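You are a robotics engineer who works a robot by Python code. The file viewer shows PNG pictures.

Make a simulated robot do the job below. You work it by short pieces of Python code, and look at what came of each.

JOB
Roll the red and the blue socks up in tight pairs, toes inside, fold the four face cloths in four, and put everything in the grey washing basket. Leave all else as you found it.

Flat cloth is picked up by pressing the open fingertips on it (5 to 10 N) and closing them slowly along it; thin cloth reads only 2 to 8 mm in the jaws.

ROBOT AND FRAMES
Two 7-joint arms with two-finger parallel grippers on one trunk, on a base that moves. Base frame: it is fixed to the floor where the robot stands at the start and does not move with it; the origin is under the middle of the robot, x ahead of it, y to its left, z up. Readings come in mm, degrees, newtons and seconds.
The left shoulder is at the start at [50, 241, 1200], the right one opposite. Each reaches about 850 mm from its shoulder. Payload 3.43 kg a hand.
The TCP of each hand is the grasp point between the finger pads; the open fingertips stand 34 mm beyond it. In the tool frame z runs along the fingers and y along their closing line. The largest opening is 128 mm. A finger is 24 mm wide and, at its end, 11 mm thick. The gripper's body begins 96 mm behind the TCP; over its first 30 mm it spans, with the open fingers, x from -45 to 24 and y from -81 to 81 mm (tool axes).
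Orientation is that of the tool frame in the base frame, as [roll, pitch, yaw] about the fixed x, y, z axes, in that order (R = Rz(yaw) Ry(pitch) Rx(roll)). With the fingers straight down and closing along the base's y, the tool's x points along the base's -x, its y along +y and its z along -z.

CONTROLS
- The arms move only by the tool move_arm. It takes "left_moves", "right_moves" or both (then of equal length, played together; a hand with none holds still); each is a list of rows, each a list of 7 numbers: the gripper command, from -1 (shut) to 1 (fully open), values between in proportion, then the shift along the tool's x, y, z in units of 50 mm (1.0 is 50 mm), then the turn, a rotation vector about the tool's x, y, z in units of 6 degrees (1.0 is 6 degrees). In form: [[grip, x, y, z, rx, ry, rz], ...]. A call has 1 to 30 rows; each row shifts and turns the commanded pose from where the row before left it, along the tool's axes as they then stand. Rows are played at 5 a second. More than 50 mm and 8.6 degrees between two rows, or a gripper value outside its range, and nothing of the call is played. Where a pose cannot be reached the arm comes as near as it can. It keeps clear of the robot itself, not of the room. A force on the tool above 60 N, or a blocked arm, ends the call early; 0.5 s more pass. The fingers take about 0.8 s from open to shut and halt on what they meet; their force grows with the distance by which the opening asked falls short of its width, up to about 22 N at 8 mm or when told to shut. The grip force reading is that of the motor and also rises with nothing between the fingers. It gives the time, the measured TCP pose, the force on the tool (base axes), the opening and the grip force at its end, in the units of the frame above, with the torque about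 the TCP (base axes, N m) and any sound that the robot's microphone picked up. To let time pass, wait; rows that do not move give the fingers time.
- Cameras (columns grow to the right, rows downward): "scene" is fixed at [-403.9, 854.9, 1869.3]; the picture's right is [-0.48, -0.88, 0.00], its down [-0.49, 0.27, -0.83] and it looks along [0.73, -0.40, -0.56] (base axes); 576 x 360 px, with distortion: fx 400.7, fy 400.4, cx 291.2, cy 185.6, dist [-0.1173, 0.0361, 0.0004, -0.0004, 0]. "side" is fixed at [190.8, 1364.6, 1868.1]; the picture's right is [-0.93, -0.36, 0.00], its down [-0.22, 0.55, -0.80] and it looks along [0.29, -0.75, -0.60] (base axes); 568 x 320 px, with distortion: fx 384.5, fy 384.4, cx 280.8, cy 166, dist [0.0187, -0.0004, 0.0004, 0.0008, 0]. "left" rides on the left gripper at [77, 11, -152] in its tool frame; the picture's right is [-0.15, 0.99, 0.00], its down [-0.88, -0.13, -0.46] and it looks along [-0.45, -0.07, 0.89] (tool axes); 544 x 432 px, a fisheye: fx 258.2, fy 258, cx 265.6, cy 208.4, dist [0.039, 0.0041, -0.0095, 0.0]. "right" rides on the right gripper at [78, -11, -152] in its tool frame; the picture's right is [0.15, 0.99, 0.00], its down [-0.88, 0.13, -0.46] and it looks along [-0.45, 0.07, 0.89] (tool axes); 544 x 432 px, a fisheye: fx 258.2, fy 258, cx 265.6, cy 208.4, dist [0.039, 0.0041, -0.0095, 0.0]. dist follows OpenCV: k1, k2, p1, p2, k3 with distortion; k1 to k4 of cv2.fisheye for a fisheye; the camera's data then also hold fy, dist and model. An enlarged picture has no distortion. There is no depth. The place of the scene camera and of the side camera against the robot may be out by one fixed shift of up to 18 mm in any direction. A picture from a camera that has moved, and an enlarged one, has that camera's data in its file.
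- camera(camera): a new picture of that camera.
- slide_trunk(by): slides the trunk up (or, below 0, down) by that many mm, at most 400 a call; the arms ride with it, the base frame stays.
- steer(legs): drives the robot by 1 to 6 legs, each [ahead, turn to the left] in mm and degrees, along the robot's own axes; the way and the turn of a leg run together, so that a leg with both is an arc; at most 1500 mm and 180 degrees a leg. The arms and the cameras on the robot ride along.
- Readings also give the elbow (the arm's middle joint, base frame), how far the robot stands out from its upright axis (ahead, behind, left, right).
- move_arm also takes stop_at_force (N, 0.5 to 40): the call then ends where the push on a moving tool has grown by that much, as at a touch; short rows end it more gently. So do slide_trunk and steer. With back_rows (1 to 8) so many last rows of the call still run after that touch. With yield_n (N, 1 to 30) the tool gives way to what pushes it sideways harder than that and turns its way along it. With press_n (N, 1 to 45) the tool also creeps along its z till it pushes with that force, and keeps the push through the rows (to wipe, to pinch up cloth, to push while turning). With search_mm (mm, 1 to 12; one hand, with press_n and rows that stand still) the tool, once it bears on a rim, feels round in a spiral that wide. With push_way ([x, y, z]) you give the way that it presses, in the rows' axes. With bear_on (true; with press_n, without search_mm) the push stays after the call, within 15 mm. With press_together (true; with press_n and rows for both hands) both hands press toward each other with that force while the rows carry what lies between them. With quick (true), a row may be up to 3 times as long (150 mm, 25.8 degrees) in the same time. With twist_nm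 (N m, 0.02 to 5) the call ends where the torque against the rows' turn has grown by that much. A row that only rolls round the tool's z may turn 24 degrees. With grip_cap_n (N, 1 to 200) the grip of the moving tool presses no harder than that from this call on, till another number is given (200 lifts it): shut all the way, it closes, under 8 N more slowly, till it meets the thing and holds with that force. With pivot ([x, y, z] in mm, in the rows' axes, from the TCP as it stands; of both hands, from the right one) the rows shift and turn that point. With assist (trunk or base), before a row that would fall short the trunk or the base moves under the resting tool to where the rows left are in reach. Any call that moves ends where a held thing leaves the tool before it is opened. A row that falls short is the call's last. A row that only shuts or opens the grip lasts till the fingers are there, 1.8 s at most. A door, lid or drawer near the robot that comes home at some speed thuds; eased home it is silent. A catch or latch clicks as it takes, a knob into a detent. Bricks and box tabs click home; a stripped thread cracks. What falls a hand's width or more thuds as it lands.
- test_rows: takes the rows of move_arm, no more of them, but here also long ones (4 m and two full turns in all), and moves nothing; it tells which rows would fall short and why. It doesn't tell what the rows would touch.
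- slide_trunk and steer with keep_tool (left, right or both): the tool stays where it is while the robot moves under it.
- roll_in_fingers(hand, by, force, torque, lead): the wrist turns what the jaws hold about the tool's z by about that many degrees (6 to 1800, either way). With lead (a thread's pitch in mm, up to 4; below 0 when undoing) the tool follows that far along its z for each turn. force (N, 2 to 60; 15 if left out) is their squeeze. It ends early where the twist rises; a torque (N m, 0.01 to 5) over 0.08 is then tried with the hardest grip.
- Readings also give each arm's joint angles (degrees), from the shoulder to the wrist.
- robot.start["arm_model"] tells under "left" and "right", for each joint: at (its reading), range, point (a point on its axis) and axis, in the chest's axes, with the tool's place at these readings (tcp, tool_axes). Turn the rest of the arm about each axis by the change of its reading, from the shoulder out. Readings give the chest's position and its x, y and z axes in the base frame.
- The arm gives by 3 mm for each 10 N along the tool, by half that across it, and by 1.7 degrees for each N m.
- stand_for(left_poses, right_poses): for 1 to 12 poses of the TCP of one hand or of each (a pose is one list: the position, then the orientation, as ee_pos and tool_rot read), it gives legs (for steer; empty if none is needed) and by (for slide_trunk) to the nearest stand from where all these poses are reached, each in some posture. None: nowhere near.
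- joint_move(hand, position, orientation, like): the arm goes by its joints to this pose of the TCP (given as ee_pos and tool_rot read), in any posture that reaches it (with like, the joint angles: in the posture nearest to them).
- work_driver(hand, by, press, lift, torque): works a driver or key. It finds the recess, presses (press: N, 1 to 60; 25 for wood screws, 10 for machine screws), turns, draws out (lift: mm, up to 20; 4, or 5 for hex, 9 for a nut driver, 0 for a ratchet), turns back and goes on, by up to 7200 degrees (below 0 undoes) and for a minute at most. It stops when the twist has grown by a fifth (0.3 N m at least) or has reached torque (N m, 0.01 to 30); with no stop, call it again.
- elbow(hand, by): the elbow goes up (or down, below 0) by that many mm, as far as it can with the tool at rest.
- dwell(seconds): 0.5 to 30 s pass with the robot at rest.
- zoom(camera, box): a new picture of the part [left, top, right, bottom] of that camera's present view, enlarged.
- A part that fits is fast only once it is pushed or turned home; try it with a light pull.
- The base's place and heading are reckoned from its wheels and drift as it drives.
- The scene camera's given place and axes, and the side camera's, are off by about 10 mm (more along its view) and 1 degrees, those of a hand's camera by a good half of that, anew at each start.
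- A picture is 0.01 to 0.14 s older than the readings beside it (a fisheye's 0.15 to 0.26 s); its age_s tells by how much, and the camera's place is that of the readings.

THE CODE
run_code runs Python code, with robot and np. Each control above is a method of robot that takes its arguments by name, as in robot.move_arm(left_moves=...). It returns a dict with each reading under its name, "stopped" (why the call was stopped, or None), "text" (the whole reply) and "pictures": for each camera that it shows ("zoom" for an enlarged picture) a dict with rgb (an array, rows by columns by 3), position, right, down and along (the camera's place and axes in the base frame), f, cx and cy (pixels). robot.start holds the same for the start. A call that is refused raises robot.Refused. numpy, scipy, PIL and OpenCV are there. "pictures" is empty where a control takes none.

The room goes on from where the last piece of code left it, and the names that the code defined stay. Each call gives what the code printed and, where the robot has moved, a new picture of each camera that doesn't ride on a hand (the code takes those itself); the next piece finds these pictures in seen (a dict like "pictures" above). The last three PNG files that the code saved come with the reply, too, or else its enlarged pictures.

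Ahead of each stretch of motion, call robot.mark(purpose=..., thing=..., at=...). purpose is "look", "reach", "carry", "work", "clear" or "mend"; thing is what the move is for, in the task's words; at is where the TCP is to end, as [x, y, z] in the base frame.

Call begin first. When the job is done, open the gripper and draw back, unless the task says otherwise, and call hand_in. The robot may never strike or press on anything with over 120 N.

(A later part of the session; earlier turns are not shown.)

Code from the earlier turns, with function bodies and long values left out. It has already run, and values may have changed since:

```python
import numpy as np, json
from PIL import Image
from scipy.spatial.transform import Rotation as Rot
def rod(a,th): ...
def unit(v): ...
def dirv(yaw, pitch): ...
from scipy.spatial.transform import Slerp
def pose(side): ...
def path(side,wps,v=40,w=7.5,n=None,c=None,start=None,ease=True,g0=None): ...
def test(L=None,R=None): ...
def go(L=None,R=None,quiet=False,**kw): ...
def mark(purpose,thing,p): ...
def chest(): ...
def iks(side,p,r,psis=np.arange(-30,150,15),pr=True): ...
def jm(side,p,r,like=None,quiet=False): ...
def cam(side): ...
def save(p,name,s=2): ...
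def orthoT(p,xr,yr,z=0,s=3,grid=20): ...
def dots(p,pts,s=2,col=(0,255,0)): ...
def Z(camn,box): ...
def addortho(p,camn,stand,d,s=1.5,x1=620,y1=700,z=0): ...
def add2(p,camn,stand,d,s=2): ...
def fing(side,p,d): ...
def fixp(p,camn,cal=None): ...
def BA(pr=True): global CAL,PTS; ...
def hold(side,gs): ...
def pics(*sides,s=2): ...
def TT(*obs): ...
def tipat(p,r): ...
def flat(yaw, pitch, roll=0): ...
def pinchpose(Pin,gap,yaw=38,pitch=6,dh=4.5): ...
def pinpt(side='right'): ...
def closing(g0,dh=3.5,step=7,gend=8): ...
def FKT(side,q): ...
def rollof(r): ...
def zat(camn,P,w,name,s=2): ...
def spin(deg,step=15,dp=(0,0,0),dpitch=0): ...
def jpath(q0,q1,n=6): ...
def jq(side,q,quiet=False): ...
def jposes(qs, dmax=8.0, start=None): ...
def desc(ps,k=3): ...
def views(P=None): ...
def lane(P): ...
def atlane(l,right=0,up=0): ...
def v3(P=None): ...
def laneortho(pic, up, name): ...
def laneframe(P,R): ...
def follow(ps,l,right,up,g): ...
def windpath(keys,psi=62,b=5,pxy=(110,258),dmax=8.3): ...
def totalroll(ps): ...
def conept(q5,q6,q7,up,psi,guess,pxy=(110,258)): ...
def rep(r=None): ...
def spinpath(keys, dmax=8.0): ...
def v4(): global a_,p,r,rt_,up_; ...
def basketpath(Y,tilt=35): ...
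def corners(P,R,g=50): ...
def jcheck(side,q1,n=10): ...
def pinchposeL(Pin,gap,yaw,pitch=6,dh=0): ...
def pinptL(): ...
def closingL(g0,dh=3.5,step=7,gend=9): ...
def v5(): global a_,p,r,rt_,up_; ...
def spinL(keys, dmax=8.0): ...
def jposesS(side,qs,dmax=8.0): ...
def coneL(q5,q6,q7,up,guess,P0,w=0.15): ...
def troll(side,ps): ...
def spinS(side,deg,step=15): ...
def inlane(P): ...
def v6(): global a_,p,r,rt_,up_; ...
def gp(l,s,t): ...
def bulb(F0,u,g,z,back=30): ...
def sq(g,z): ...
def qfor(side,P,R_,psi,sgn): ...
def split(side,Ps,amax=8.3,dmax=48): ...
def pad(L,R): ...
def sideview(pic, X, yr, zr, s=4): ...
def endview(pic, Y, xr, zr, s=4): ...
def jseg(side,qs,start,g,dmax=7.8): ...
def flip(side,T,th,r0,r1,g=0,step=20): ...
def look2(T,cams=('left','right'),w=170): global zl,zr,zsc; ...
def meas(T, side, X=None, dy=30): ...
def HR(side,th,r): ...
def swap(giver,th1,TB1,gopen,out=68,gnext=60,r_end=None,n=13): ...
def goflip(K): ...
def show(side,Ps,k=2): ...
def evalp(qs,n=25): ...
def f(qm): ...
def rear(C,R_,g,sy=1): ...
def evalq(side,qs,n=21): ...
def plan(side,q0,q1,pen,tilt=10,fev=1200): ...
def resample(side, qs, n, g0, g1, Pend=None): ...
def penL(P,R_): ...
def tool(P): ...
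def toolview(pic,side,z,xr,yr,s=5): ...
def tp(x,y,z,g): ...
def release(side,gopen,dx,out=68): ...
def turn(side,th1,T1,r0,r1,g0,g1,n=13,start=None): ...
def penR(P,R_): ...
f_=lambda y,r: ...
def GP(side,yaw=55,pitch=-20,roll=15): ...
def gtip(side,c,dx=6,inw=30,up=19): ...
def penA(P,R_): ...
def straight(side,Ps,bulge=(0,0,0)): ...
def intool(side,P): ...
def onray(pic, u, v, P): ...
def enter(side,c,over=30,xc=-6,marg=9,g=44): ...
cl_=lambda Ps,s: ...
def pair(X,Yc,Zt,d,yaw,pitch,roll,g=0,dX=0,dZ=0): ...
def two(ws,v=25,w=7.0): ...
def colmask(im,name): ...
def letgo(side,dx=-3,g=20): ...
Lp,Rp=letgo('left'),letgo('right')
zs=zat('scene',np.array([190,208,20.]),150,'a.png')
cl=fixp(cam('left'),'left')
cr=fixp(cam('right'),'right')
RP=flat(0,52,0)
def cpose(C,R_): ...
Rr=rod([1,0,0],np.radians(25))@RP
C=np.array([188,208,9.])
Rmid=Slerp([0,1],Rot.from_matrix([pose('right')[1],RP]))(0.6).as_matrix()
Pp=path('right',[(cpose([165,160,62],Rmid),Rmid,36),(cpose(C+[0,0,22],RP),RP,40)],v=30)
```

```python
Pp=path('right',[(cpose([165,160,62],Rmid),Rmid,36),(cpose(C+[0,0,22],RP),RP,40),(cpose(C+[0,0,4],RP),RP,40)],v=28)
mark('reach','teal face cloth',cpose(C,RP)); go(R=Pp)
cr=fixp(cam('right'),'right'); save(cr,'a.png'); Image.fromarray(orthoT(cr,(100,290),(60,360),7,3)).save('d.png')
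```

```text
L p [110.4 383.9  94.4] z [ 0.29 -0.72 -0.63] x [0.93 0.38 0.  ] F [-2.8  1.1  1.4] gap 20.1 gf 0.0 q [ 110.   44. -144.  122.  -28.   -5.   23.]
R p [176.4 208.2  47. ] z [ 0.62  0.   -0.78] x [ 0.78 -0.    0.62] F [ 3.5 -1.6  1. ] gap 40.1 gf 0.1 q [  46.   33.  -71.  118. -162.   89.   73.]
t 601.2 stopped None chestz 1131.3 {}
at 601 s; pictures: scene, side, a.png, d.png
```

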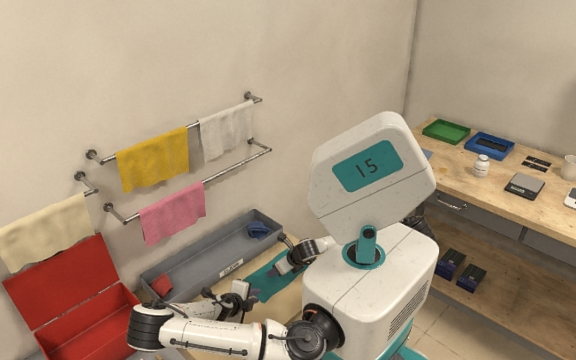

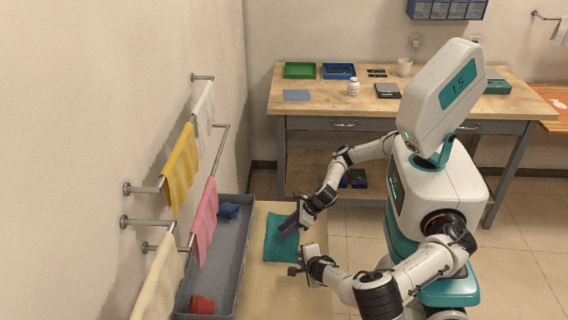

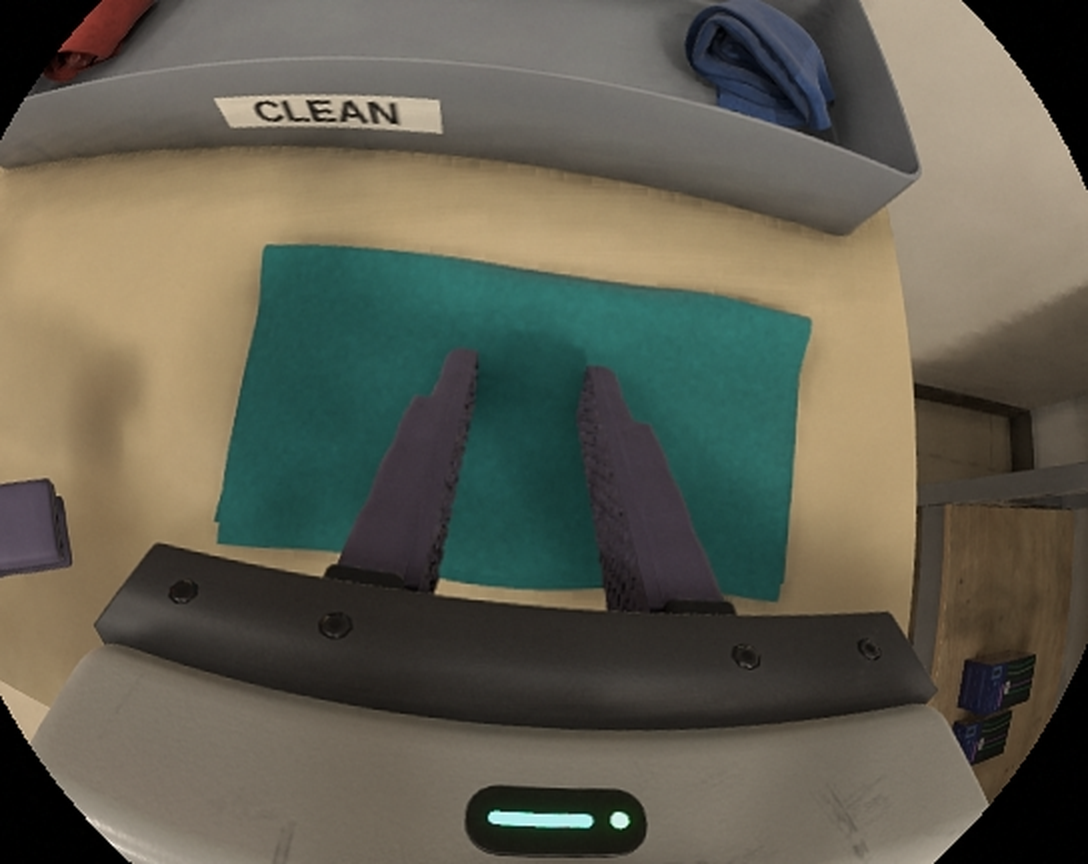

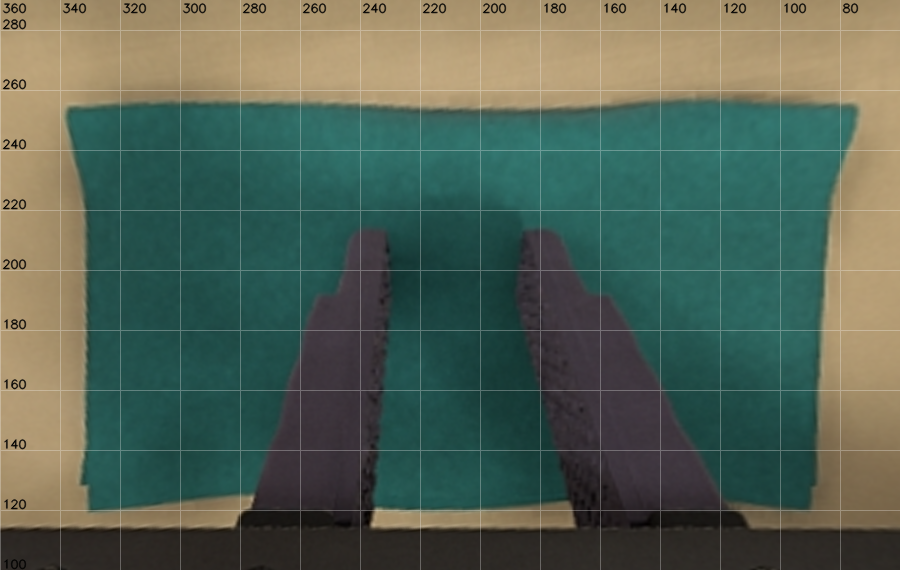

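```python
p,r=pose('right'); pw=[float(x) for x in r.T@np.array([0,0,-1.])]
Pp=[(p+[0,0,-3],r,40),(p+[0,0,-5],r,40)]+[(p+[0,0,-5],r,g) for g in (40,40,32,24,16,0,0)]
mark('work','teal face cloth',Pp[-1][0]); go(R=Pp,press_n=6,push_way=pw)
p,r=pose('right'); print('edge',p+34*r[:,2]-12*r[:,0])
zr=zat('right',C,260,'a.png'); zl=zat('left',C,200,'b.png')
```

```text
L p [110.3 384.   94.5] z [ 0.29 -0.72 -0.63] x [0.93 0.38 0.  ] F [-2.8  1.3  1.5] gap 20.1 gf 0.1 q [ 110.   44. -144.  122.  -28.   -5.   23.]
R p [177.3 208.4  40.7] z [ 0.62  0.   -0.78] x [ 0.78 -0.    0.62] F [2.  0.8 4.6] gap 3.1 gf 22.1 q [  45.   33.  -71.  117. -163.   88.   73.]
t 604.5 stopped None chestz 1131.3 {}
edge [189.   208.54   6.6 ]
at 605 s; pictures: scene, side, a.png, b.png
```

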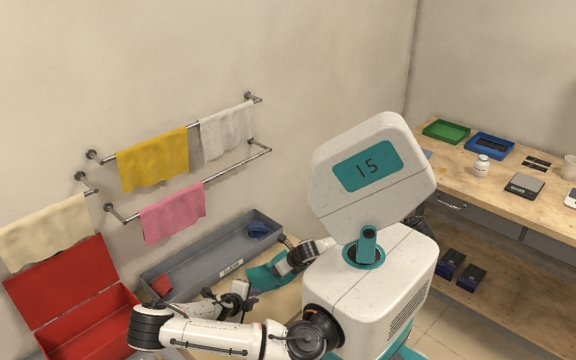

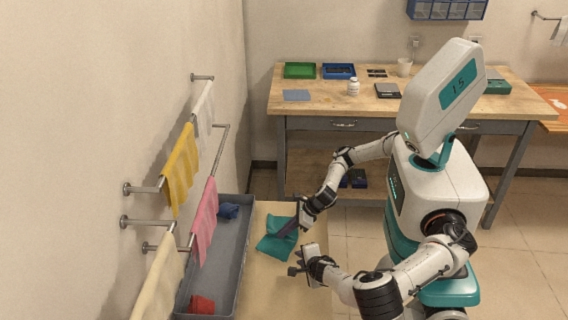

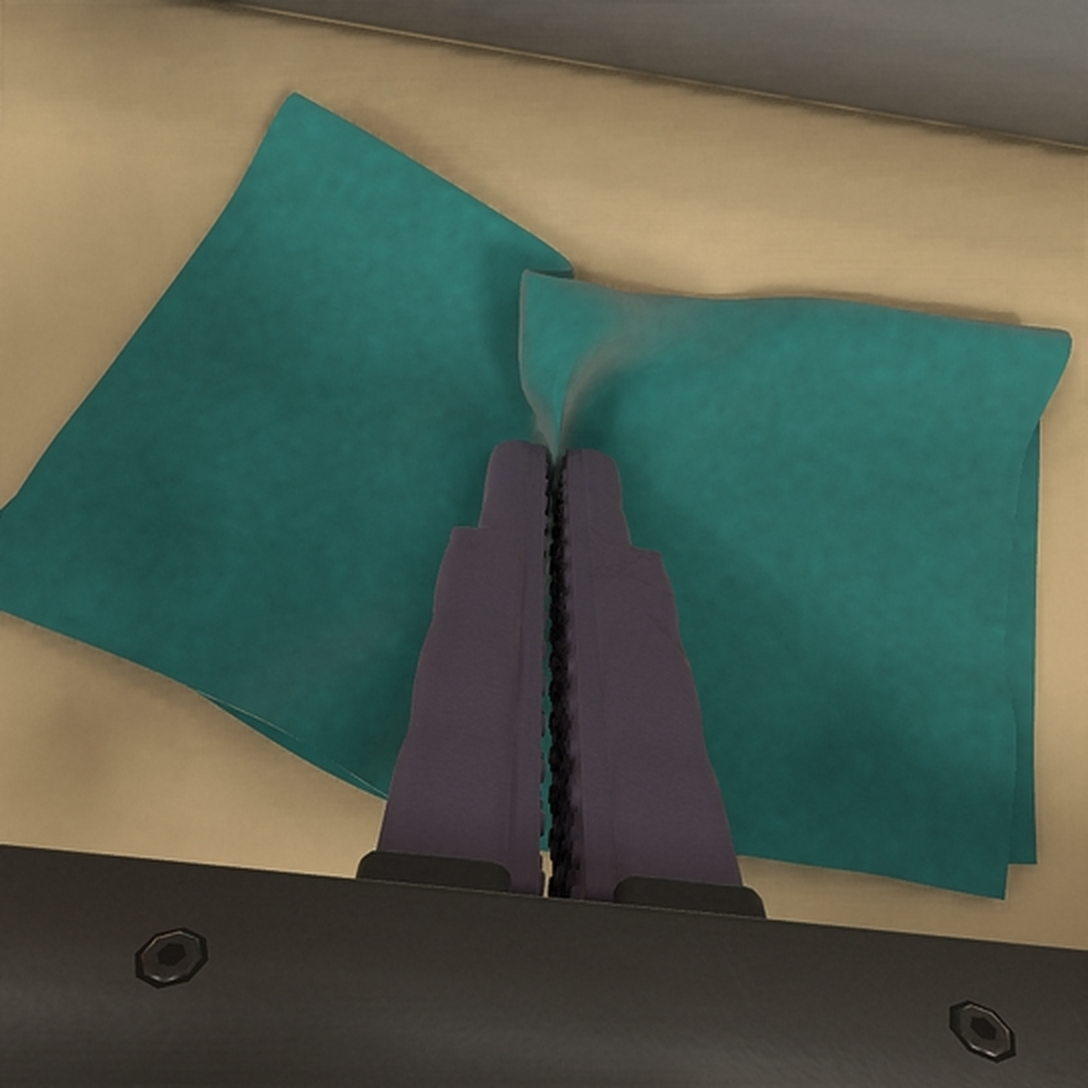

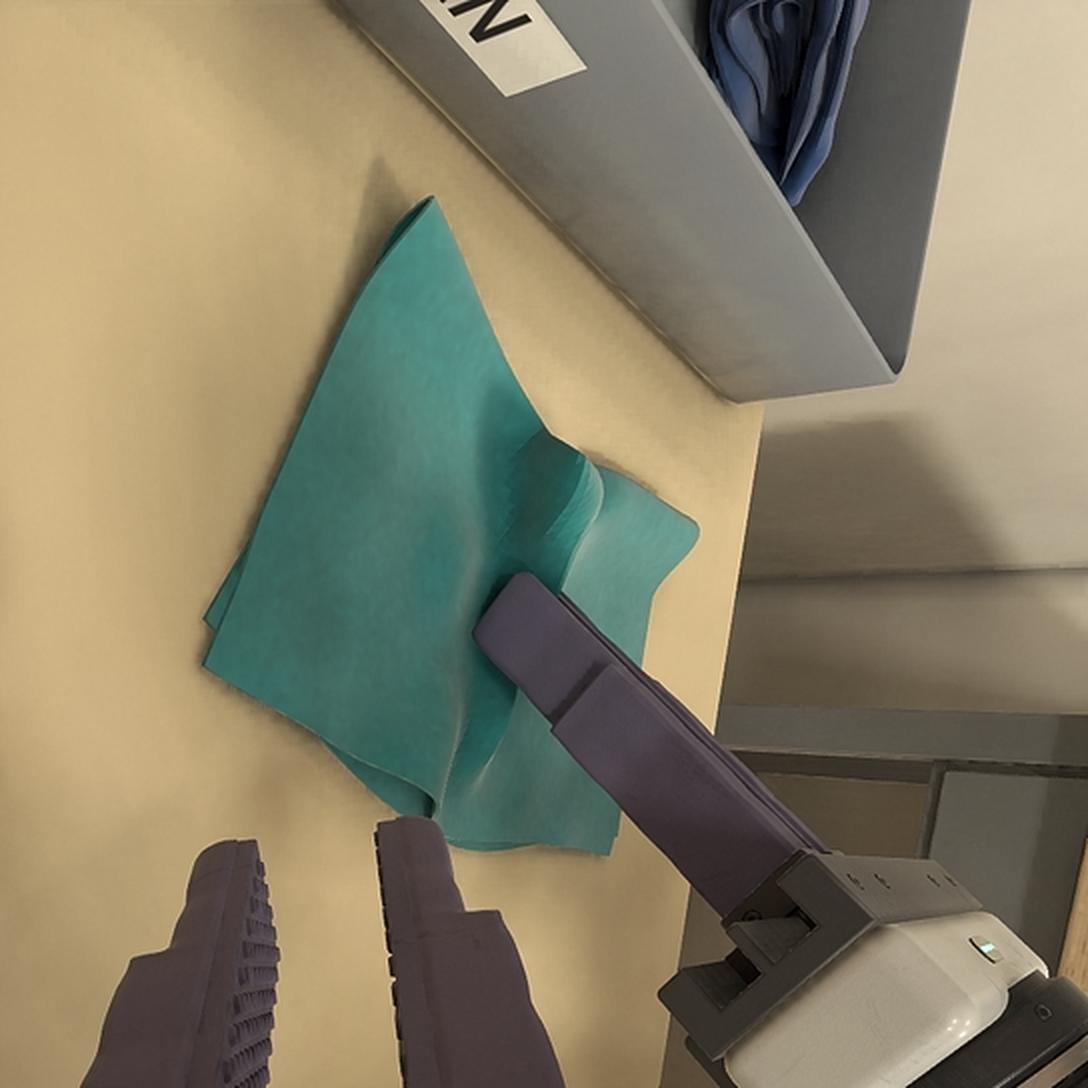

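```python
p,r=pose('right')
Pp=[(p,r,g) for g in (14,22,30,38,44)]
mark('mend','teal face cloth',p); go(R=Pp,press_n=5,push_way=pw)
p,r=pose('right'); print('edge',p+34*r[:,2]-12*r[:,0])
cr=fixp(cam('right'),'right'); Image.fromarray(orthoT(cr,(90,310),(50,370),7,3)).save('d.png'); zl=zat('left',C,200,'b.png')
```

```text
L p [110.3 384.   94.6] z [ 0.29 -0.72 -0.63] x [0.93 0.38 0.  ] F [-2.7  1.3  1.4] gap 20.1 gf 0.0 q [ 110.   44. -144.  122.  -28.   -5.   23.]
R p [176.9 209.1  40.6] z [ 0.63  0.   -0.78] x [0.78 0.   0.63] F [ 2.6 -0.5  5.7] gap 42.8 gf 0.0 q [  45.   33.  -71.  117. -164.   88.   73.]
t 606.7 stopped None chestz 1131.3 {}
edge [188.79 209.23   6.56]
at 607 s; pictures: scene, side, d.png, b.png
```

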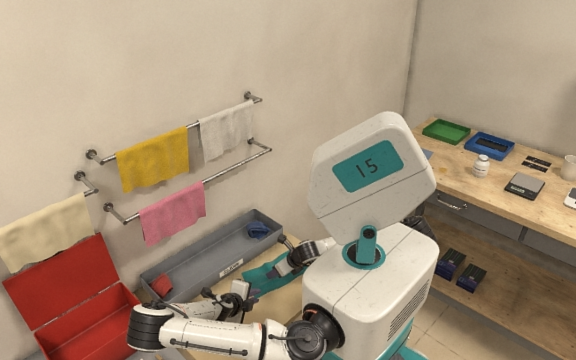

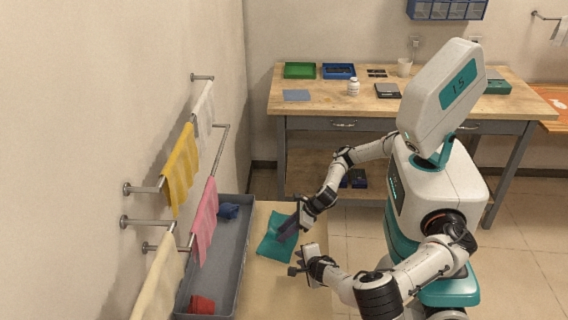

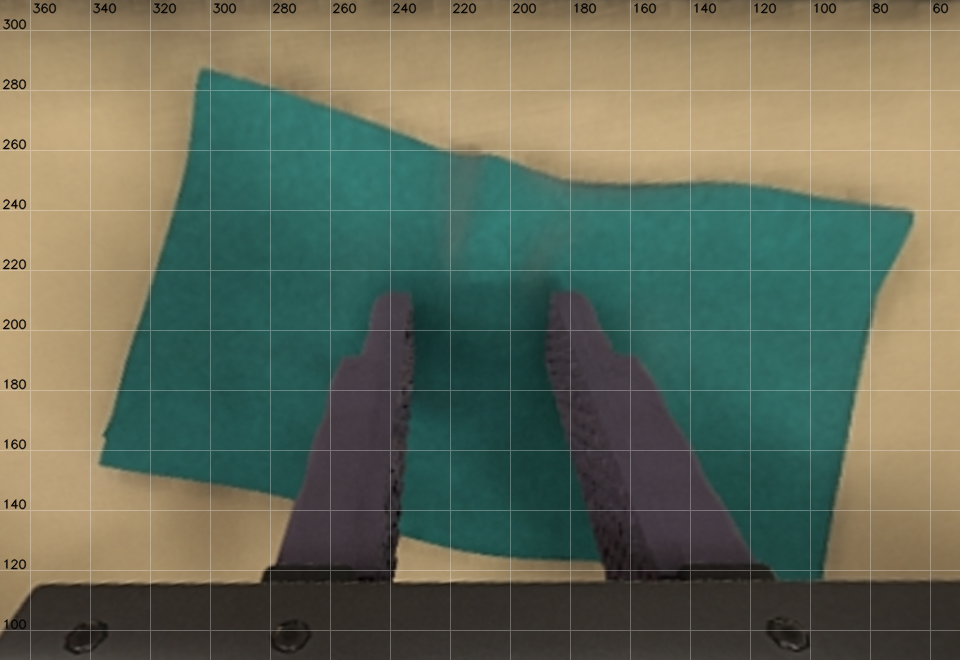

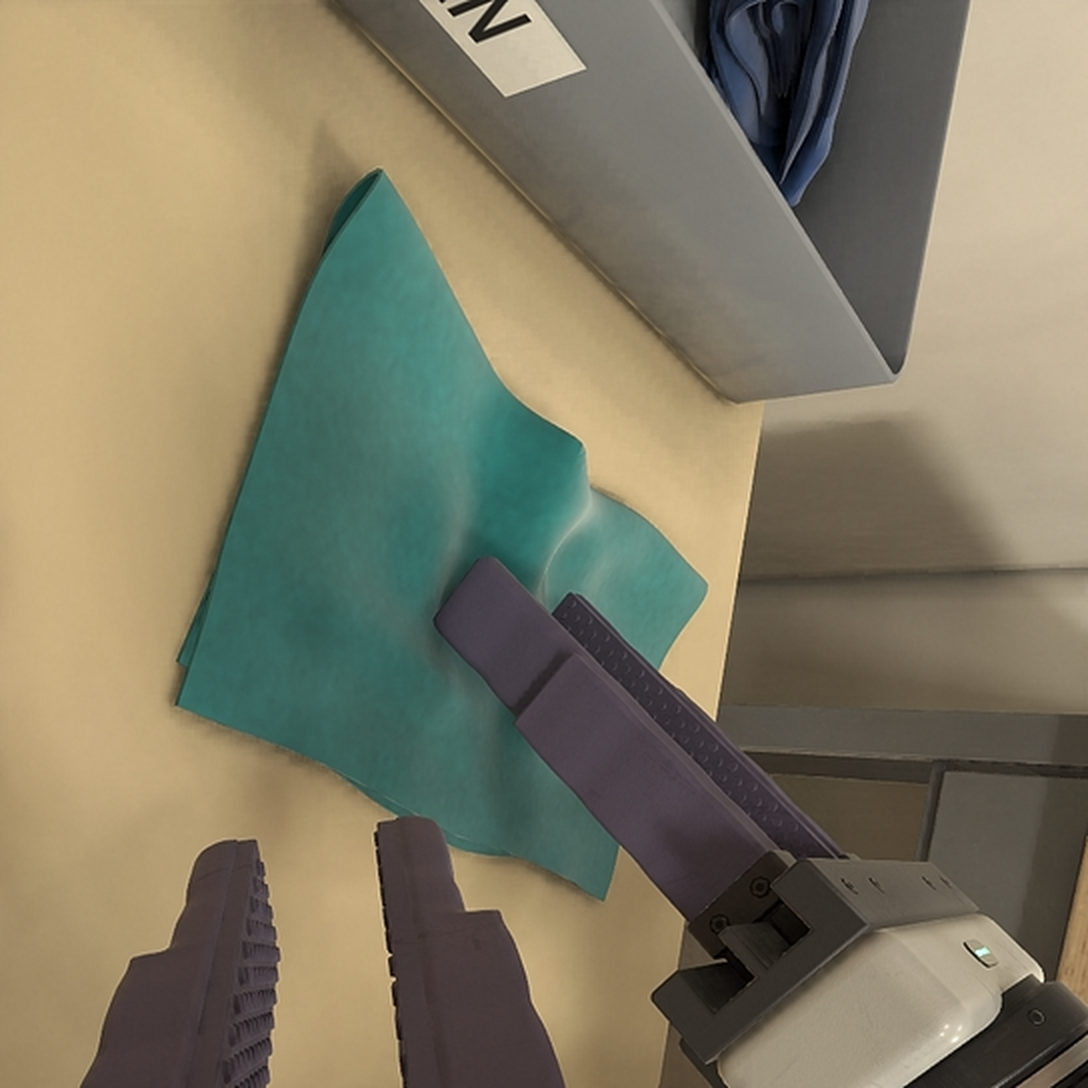

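```python
def EP(yaw,pitch,lean):  # closing across the line of direction yaw; lean>0: fingers point to the left, right finger lower
    return rod(dirv(yaw,0),np.radians(lean))@flat(yaw,pitch,0)
for side,Cc,R_ in (('right',[174,88,6],EP(-11,56,5)),('right',[195,200,125],EP(-13,56,-8)),('right',[216,302,14],EP(-16,56,-15)),('right',[200,205,10],EP(-14,52,8)),('right',[400,180,20],EP(0,52,20))):
    iks(side,cpose(Cc,R_),R_,np.arange(45,135,15))
```

```text
right [164.52  86.74  40.76]
    45 [  15.   36.  -30.  124.   17.  -89. -126.] elb [-174.  -99.  134.] m 20
    45 [  15.   36.  -30.  124. -163.   89.   54.] elb [-174.  -99.  134.] m 1
    60 [  26.   47.  -44.  124.   23.  -84. -114.] elb [-148. -140.  182.] m 20
    60 [  26.   47.  -44.  124. -157.   84.   66.] elb [-148. -140.  182.] m 7
    75 [  42.   54.  -65.  124.   28.  -79. -101.] elb [-119. -165.  237.] m 20
    75 [  42.   54.  -65.  124. -152.   79.   79.] elb [-119. -165.  237.] m 12
    90 [ 65.  57. -91. 124.  32. -72. -89.] elb [ -89. -173.  298.] m 20
    90 [  65.   57.  -91.  124. -148.   72.   91.] elb [ -89. -173.  298.] m 16
    105 [  87.   54. -117.  124.   34.  -65.  -77.] elb [ -61. -163.  358.] m 20
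    105 [  87.   54. -117.  124. -146.   65.  103.] elb [ -61. -163.  358.] m 18
    120 [ 104.   46. -137.  124.   34.  -57.  -65.] elb [ -35. -137.  415.] m 10
    120 [ 104.   46. -137.  124. -146.   57.  115.] elb [ -35. -137.  415.] m 10
right [187.26 206.77 159.56]
    75 [  67.   22.  -70.  112.   37. -115.  -99.] elb [ 16. -21. 269.] m 0
    75 [  67.   22.  -70.  112. -143.  115.   81.] elb [ 16. -21. 269.] m 0
    90 [  80.   25.  -84.  112.   49. -106.  -89.] elb [ 28. -34. 329.] m 9
    90 [  80.   25.  -84.  112. -131.  106.   91.] elb [ 28. -34. 329.] m 9
    105 [ 94.  24. -98. 112.  59. -96. -82.] elb [ 32. -33. 392.] m 19
    105 [  94.   24.  -98.  112. -121.   96.   98.] elb [ 32. -33. 392.] m 19
    120 [ 106.   21. -112.  112.   67.  -85.  -76.] elb [ 27. -18. 453.] m 30
    120 [ 106.   21. -112.  112. -113.   85.  104.] elb [ 27. -18. 453.] m 30
right [209.78 313.18  47.71]
    45 [  44.   -9.  -59.   78.   -5. -110. -117.] elb [-41. 141. 165.] m 5
    60 [  52.   -5.  -70.   78.   10. -110. -107.] elb [-11. 121. 194.] m 5
    75 [  61.   -2.  -81.   78.   25. -107.  -98.] elb [ 14. 109. 231.] m 8
    75 [  61.   -2.  -81.   78. -155.  107.   82.] elb [ 14. 109. 231.] m 8
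    90 [  70.   -2.  -92.   78.   39. -102.  -89.] elb [ 32. 107. 272.] m 13
    90 [  70.   -2.  -92.   78. -141.  102.   91.] elb [ 32. 107. 272.] m 13
    105 [  80.   -3. -104.   78.   51.  -95.  -82.] elb [ 44. 113. 316.] m 20
    105 [  80.   -3. -104.   78. -129.   95.   98.] elb [ 44. 113. 316.] m 20
    120 [  88.   -6. -115.   78.   63.  -87.  -77.] elb [ 47. 128. 360.] m 17
    120 [  88.   -6. -115.   78. -117.   87.  103.] elb [ 47. 128. 360.] m 17
right [187.71 203.16  43.85]
    45 [  27.   22.  -49.  115.    4.  -94. -112.] elb [-111.  -24.  122.] m 21
    60 [ 39.  29. -62. 115.  12. -92. -99.] elb [-75. -57. 164.] m 23
    75 [ 52.  33. -77. 115.  20. -88. -87.] elb [-41. -76. 215.] m 27
    75 [  52.   33.  -77.  115. -160.   88.   93.] elb [-41. -76. 215.] m 4
    90 [ 67.  34. -94. 115.  27. -83. -75.] elb [-11. -80. 272.] m 29
    90 [  67.   34.  -94.  115. -153.   83.  105.] elb [-11. -80. 272.] m 11
    105 [  82.   31. -110.  115.   33.  -77.  -63.] elb [ 13. -68. 330.] m 29
    105 [  82.   31. -110.  115. -147.   77.  117.] elb [ 13. -68. 330.] m 17
    120 [  94.   26. -125.  115.   37.  -69.  -52.] elb [ 29. -42. 387.] m 22
    120 [  94.   26. -125.  115. -143.   69.  128.] elb [ 29. -42. 387.] m 21
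right [388.52 168.31  52.12]
    45 [  48.   21.  -41.   69.   40.  -57. -145.] elb [-28. -21. 192.] m 27
    45 [  48.   21.  -41.   69. -140.   57.   35.] elb [-28. -21. 192.] m 24
    60 [  55.   26.  -56.   69.   47.  -51. -137.] elb [-17. -46. 223.] m 35
    60 [  55.   26.  -56.   69. -133.   51.   43.] elb [-17. -46. 223.] m 31
    75 [  64.   30.  -73.   69.   55.  -45. -130.] elb [ -6. -61. 259.] m 42
    75 [  64.   30.  -73.   69. -125.   45.   50.] elb [ -6. -61. 259.] m 39
    90 [  73.   31.  -90.   69.   62.  -37. -123.] elb [  6. -66. 298.] m 49
    90 [  73.   31.  -90.   69. -118.   37.   57.] elb [  6. -66. 298.] m 46
    105 [  83.   30. -107.   69.   68.  -29. -116.] elb [ 18. -61. 337.] m 40
    105 [  83.   30. -107.   69. -112.   29.   64.] elb [ 18. -61. 337.] m 40
    120 [  92.   26. -124.   69.   75.  -21. -110.] elb [ 28. -45. 373.] m 23
    120 [  92.   26. -124.   69. -105.   21.   70.] elb [ 28. -45. 373.] m 23
at 607 s; pictures: none, as the robot has not moved
```

```python
RE=EP(-11,52,6); nE=dirv(79,0); E0=np.array([174,85,6.])
p,r=pose('right')
Pp=path('right',[(p+[-2,-6,20],r,40),(cpose([180,135,42],RE),RE,38),(cpose(E0+7*nE+[0,0,24],RE),RE,36),(cpose(E0+7*nE+[0,0,10],RE),RE,36)],v=24)
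t=test(R=Pp)
if 'every row' in t:
    mark('reach','teal face cloth',cpose(E0+7*nE,RE)); go(R=Pp)
    cr=fixp(cam('right'),'right'); zr=zat('right',E0,200,'a.png'); Image.fromarray(np.hstack([orthoT(cr,(90,310),(50,370),6,3),orthoT(zr,(130,230),(50,130),6,6.6,10)[:660]])).save('d.png')
```

```text
test 8 rows: every row is in reach
L p [110.5 384.   94.5] z [ 0.29 -0.72 -0.63] x [0.93 0.38 0.  ] F [-2.8  1.3  1.4] gap 20.1 gf 0.1 q [ 110.   44. -144.  122.  -28.   -5.   23.]
R p [163.   89.7  47.6] z [ 0.61 -0.04 -0.79] x [ 0.77 -0.22  0.61] F [ 2.2 -0.2  1.7] gap 35.7 gf 0.2 q [  37.   53.  -60.  126. -158.   80.   79.]
t 608.8 stopped None chestz 1131.3 {}
at 609 s; pictures: scene, side, a.png, d.png
```

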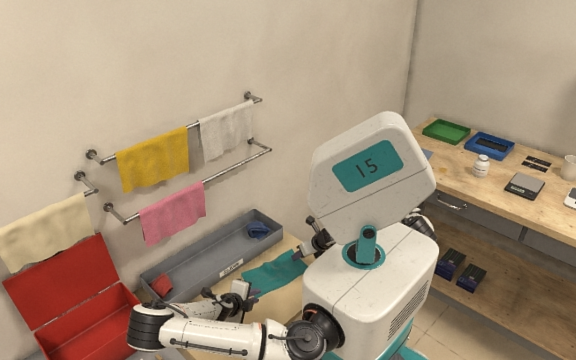

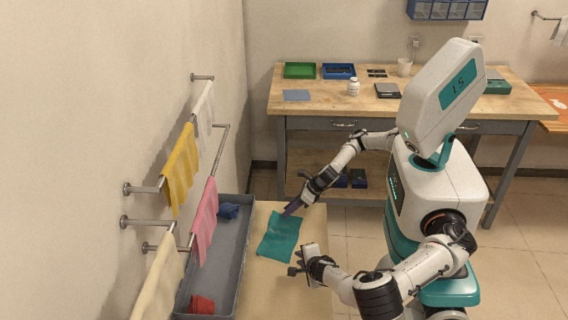

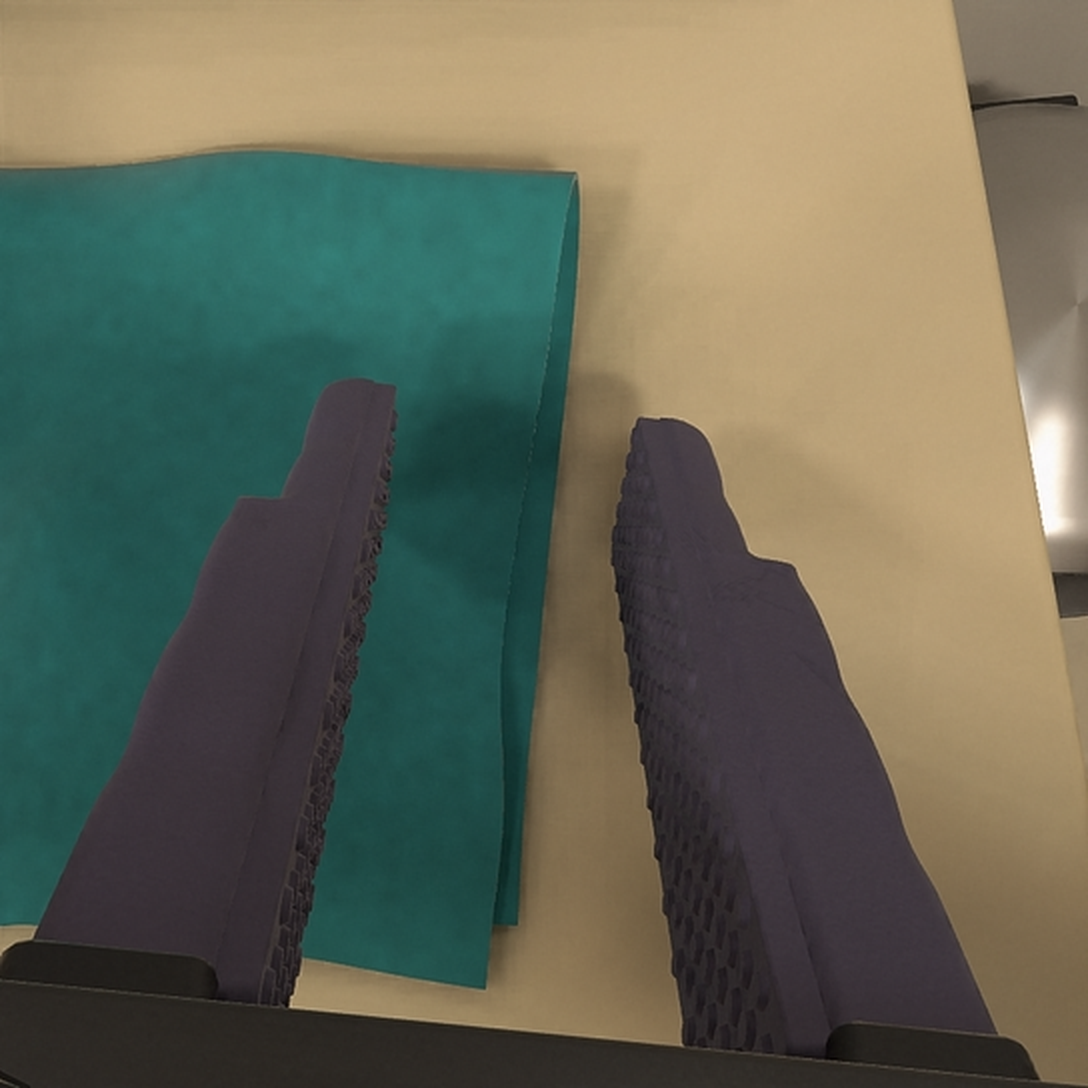

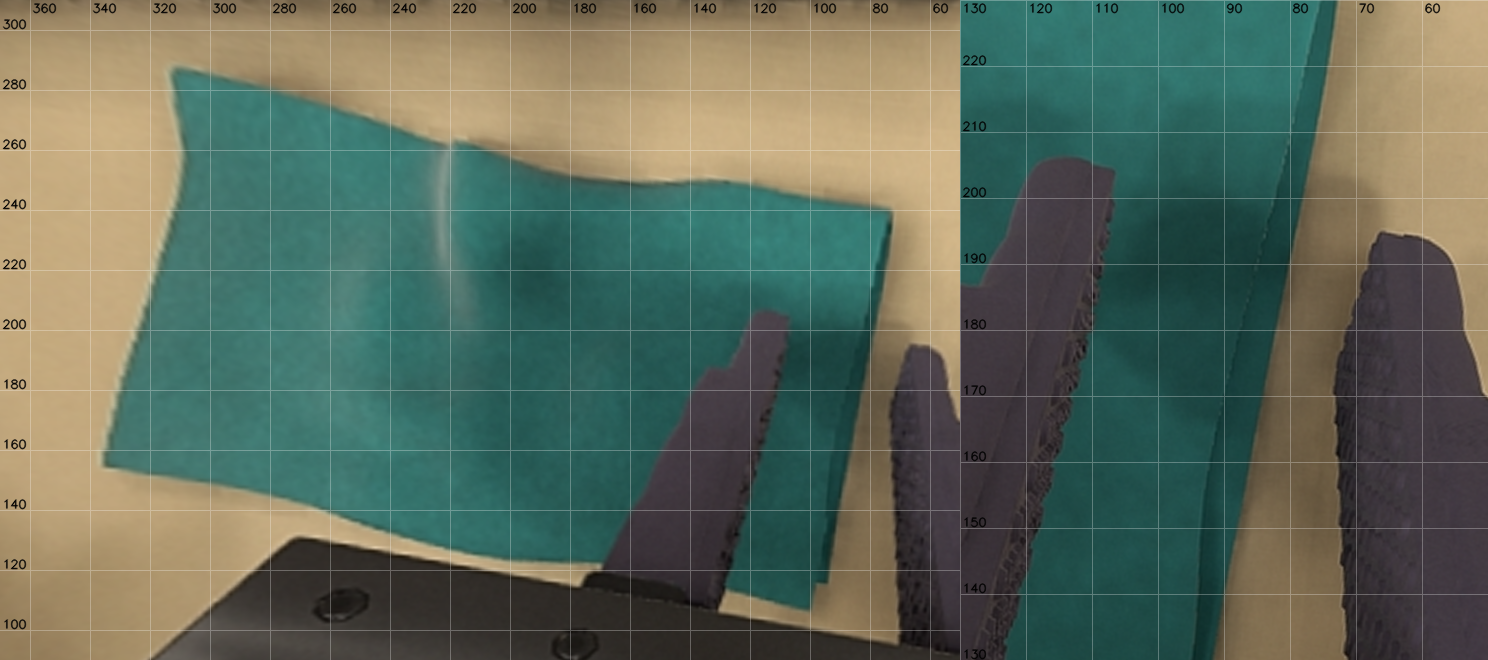

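```python
def edgepinch(side,n,g0,dz,steps=(30,24,18,12,6),gend=4,press=5):
    p,r=pose(side); pw=[float(x) for x in r.T@np.array([0,0,-1.])]; p1=p+[0,0,-dz]
    A=[(p+[0,0,-dz*.55],r,g0),(p+[0,0,-dz*.9],r,g0),(p1,r,g0),(p1,r,g0),(p1,r,g0)]
    prev=g0
    for g in steps:
        A.append((p1+n*(g0-(g+prev)/2)/2,r,g)); prev=g
    A+=[(p1+n*(g0-gend-2)/2,r,0),(p1+n*(g0-gend)/2,r,0),(p1+n*(g0-gend)/2,r,0)]
    return A,dict(press_n=press,push_way=pw)
A,kw=edgepinch('right',nE,36,8.5)
mark('reach','teal face cloth',A[-1][0]); go(R=A,**kw)
p,r=pose('right'); print('edge',p+34*r[:,2]-12*r[:,0])
zr=zat('right',E0+[0,20,0],200,'a.png'); zd=zat('side',E0+[0,20,10],70,'b.png'); zl=zat('left',E0+[0,20,10],90,'c.png')
```

```text
L p [110.3 384.   94.4] z [ 0.29 -0.72 -0.63] x [0.93 0.38 0.  ] F [-2.5  1.   1. ] gap 20.1 gf 0.0 q [ 110.   44. -144.  122.  -28.   -5.   23.]
R p [165.8 105.5  42.1] z [ 0.62 -0.04 -0.79] x [ 0.76 -0.22  0.61] F [ 2.3 -0.6  4.1] gap 8.2 gf 5.9 q [  37.   50.  -61.  125. -160.   82.   79.]
t 611.7 stopped None chestz 1131.3 {}
edge [177.55 106.59   8.04]
at 612 s; pictures: scene, side, a.png, b.png, c.png
```

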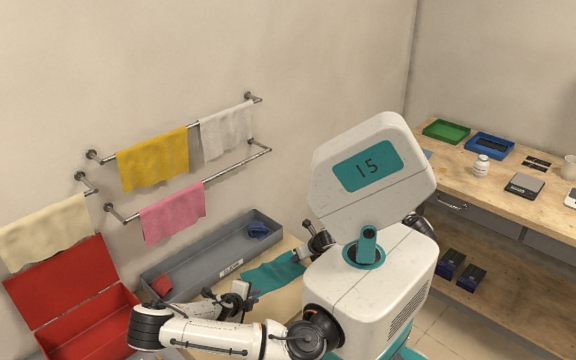

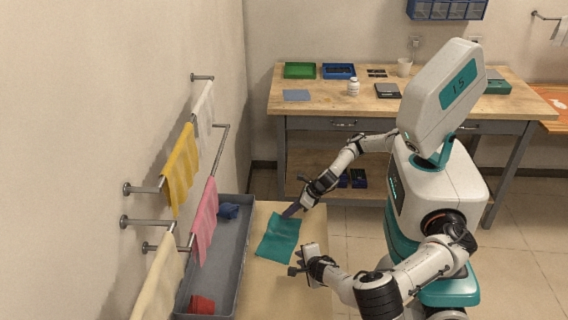

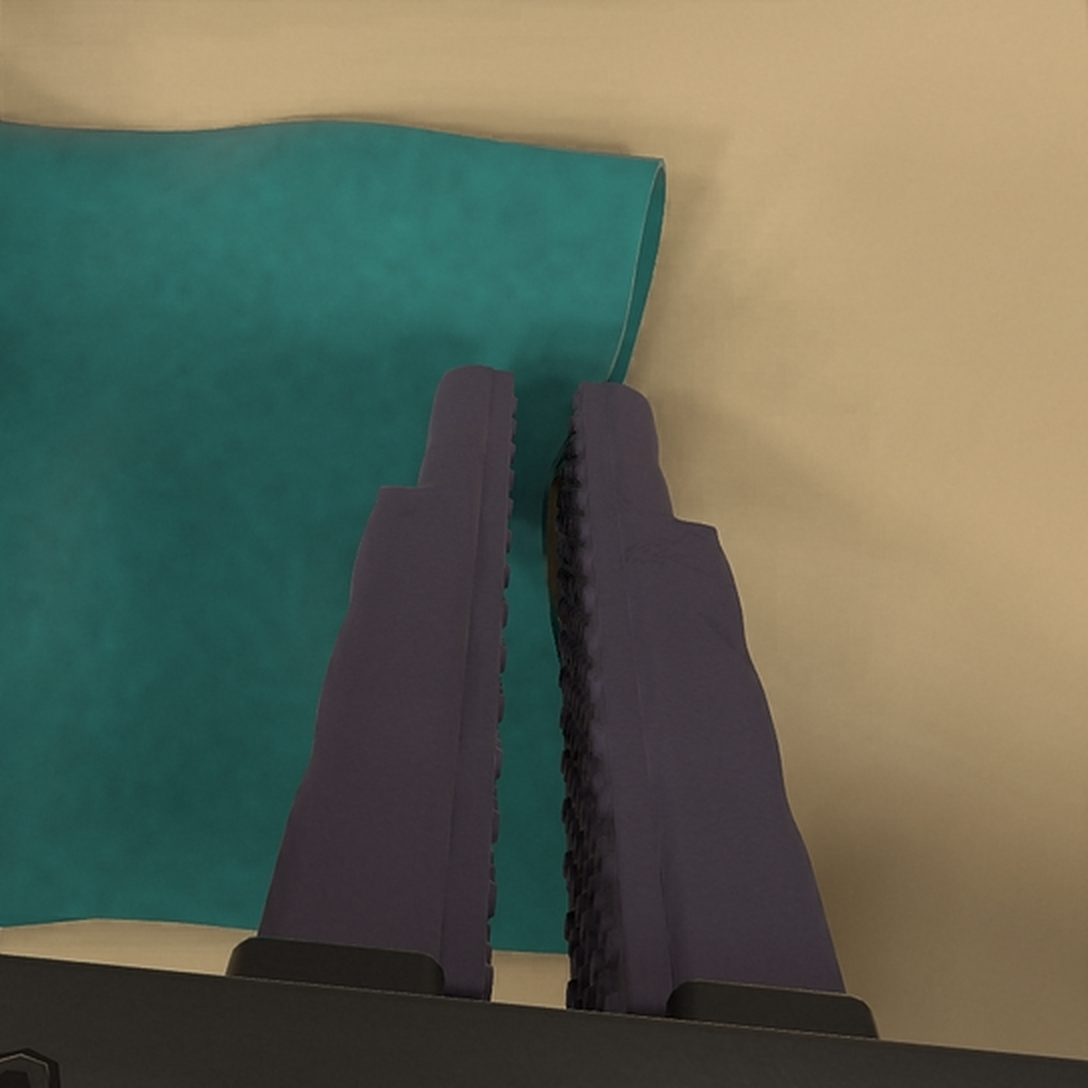

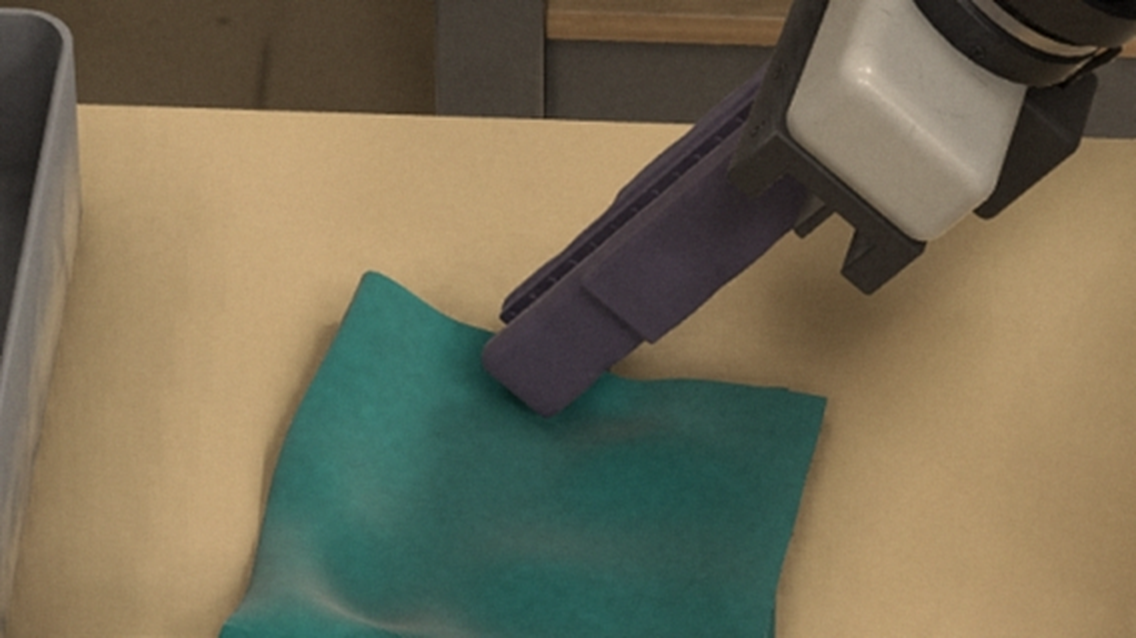

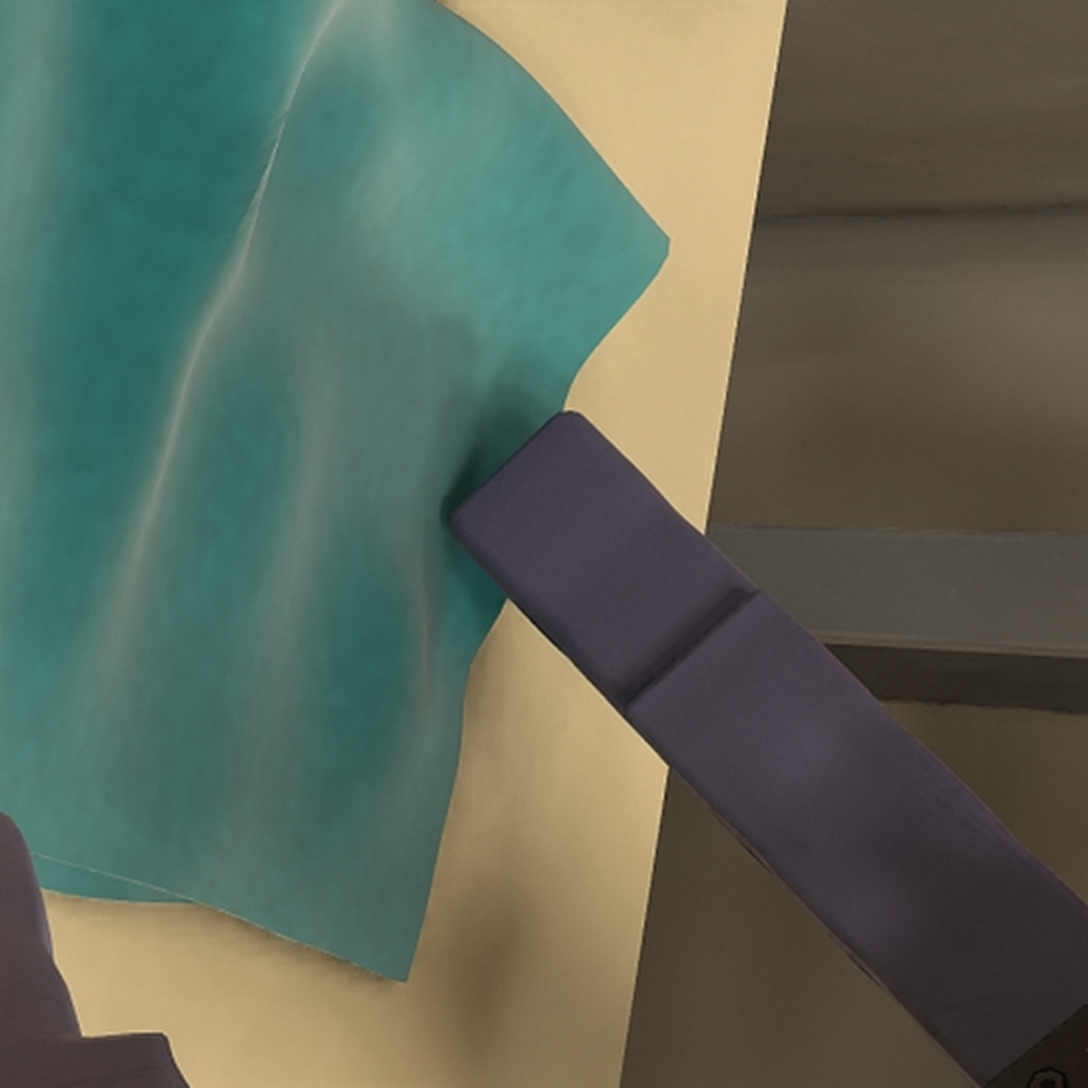

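```python
p,r=pose('right'); e=p+34*r[:,2]-12*r[:,0]
zr=zat('right',e,60,'a.png'); im=np.clip(zr['rgb'].astype(float)*2.2,0,255).astype(np.uint8); save(im,'a.png')
zs=zat('scene',e,40,'b.png')
cr=fixp(cam('right'),'right'); Image.fromarray(orthoT(cr,(90,310),(50,370),6,3)).save('d.png')
```

```text
at 612 s; pictures: a.png, b.png, d.png
```

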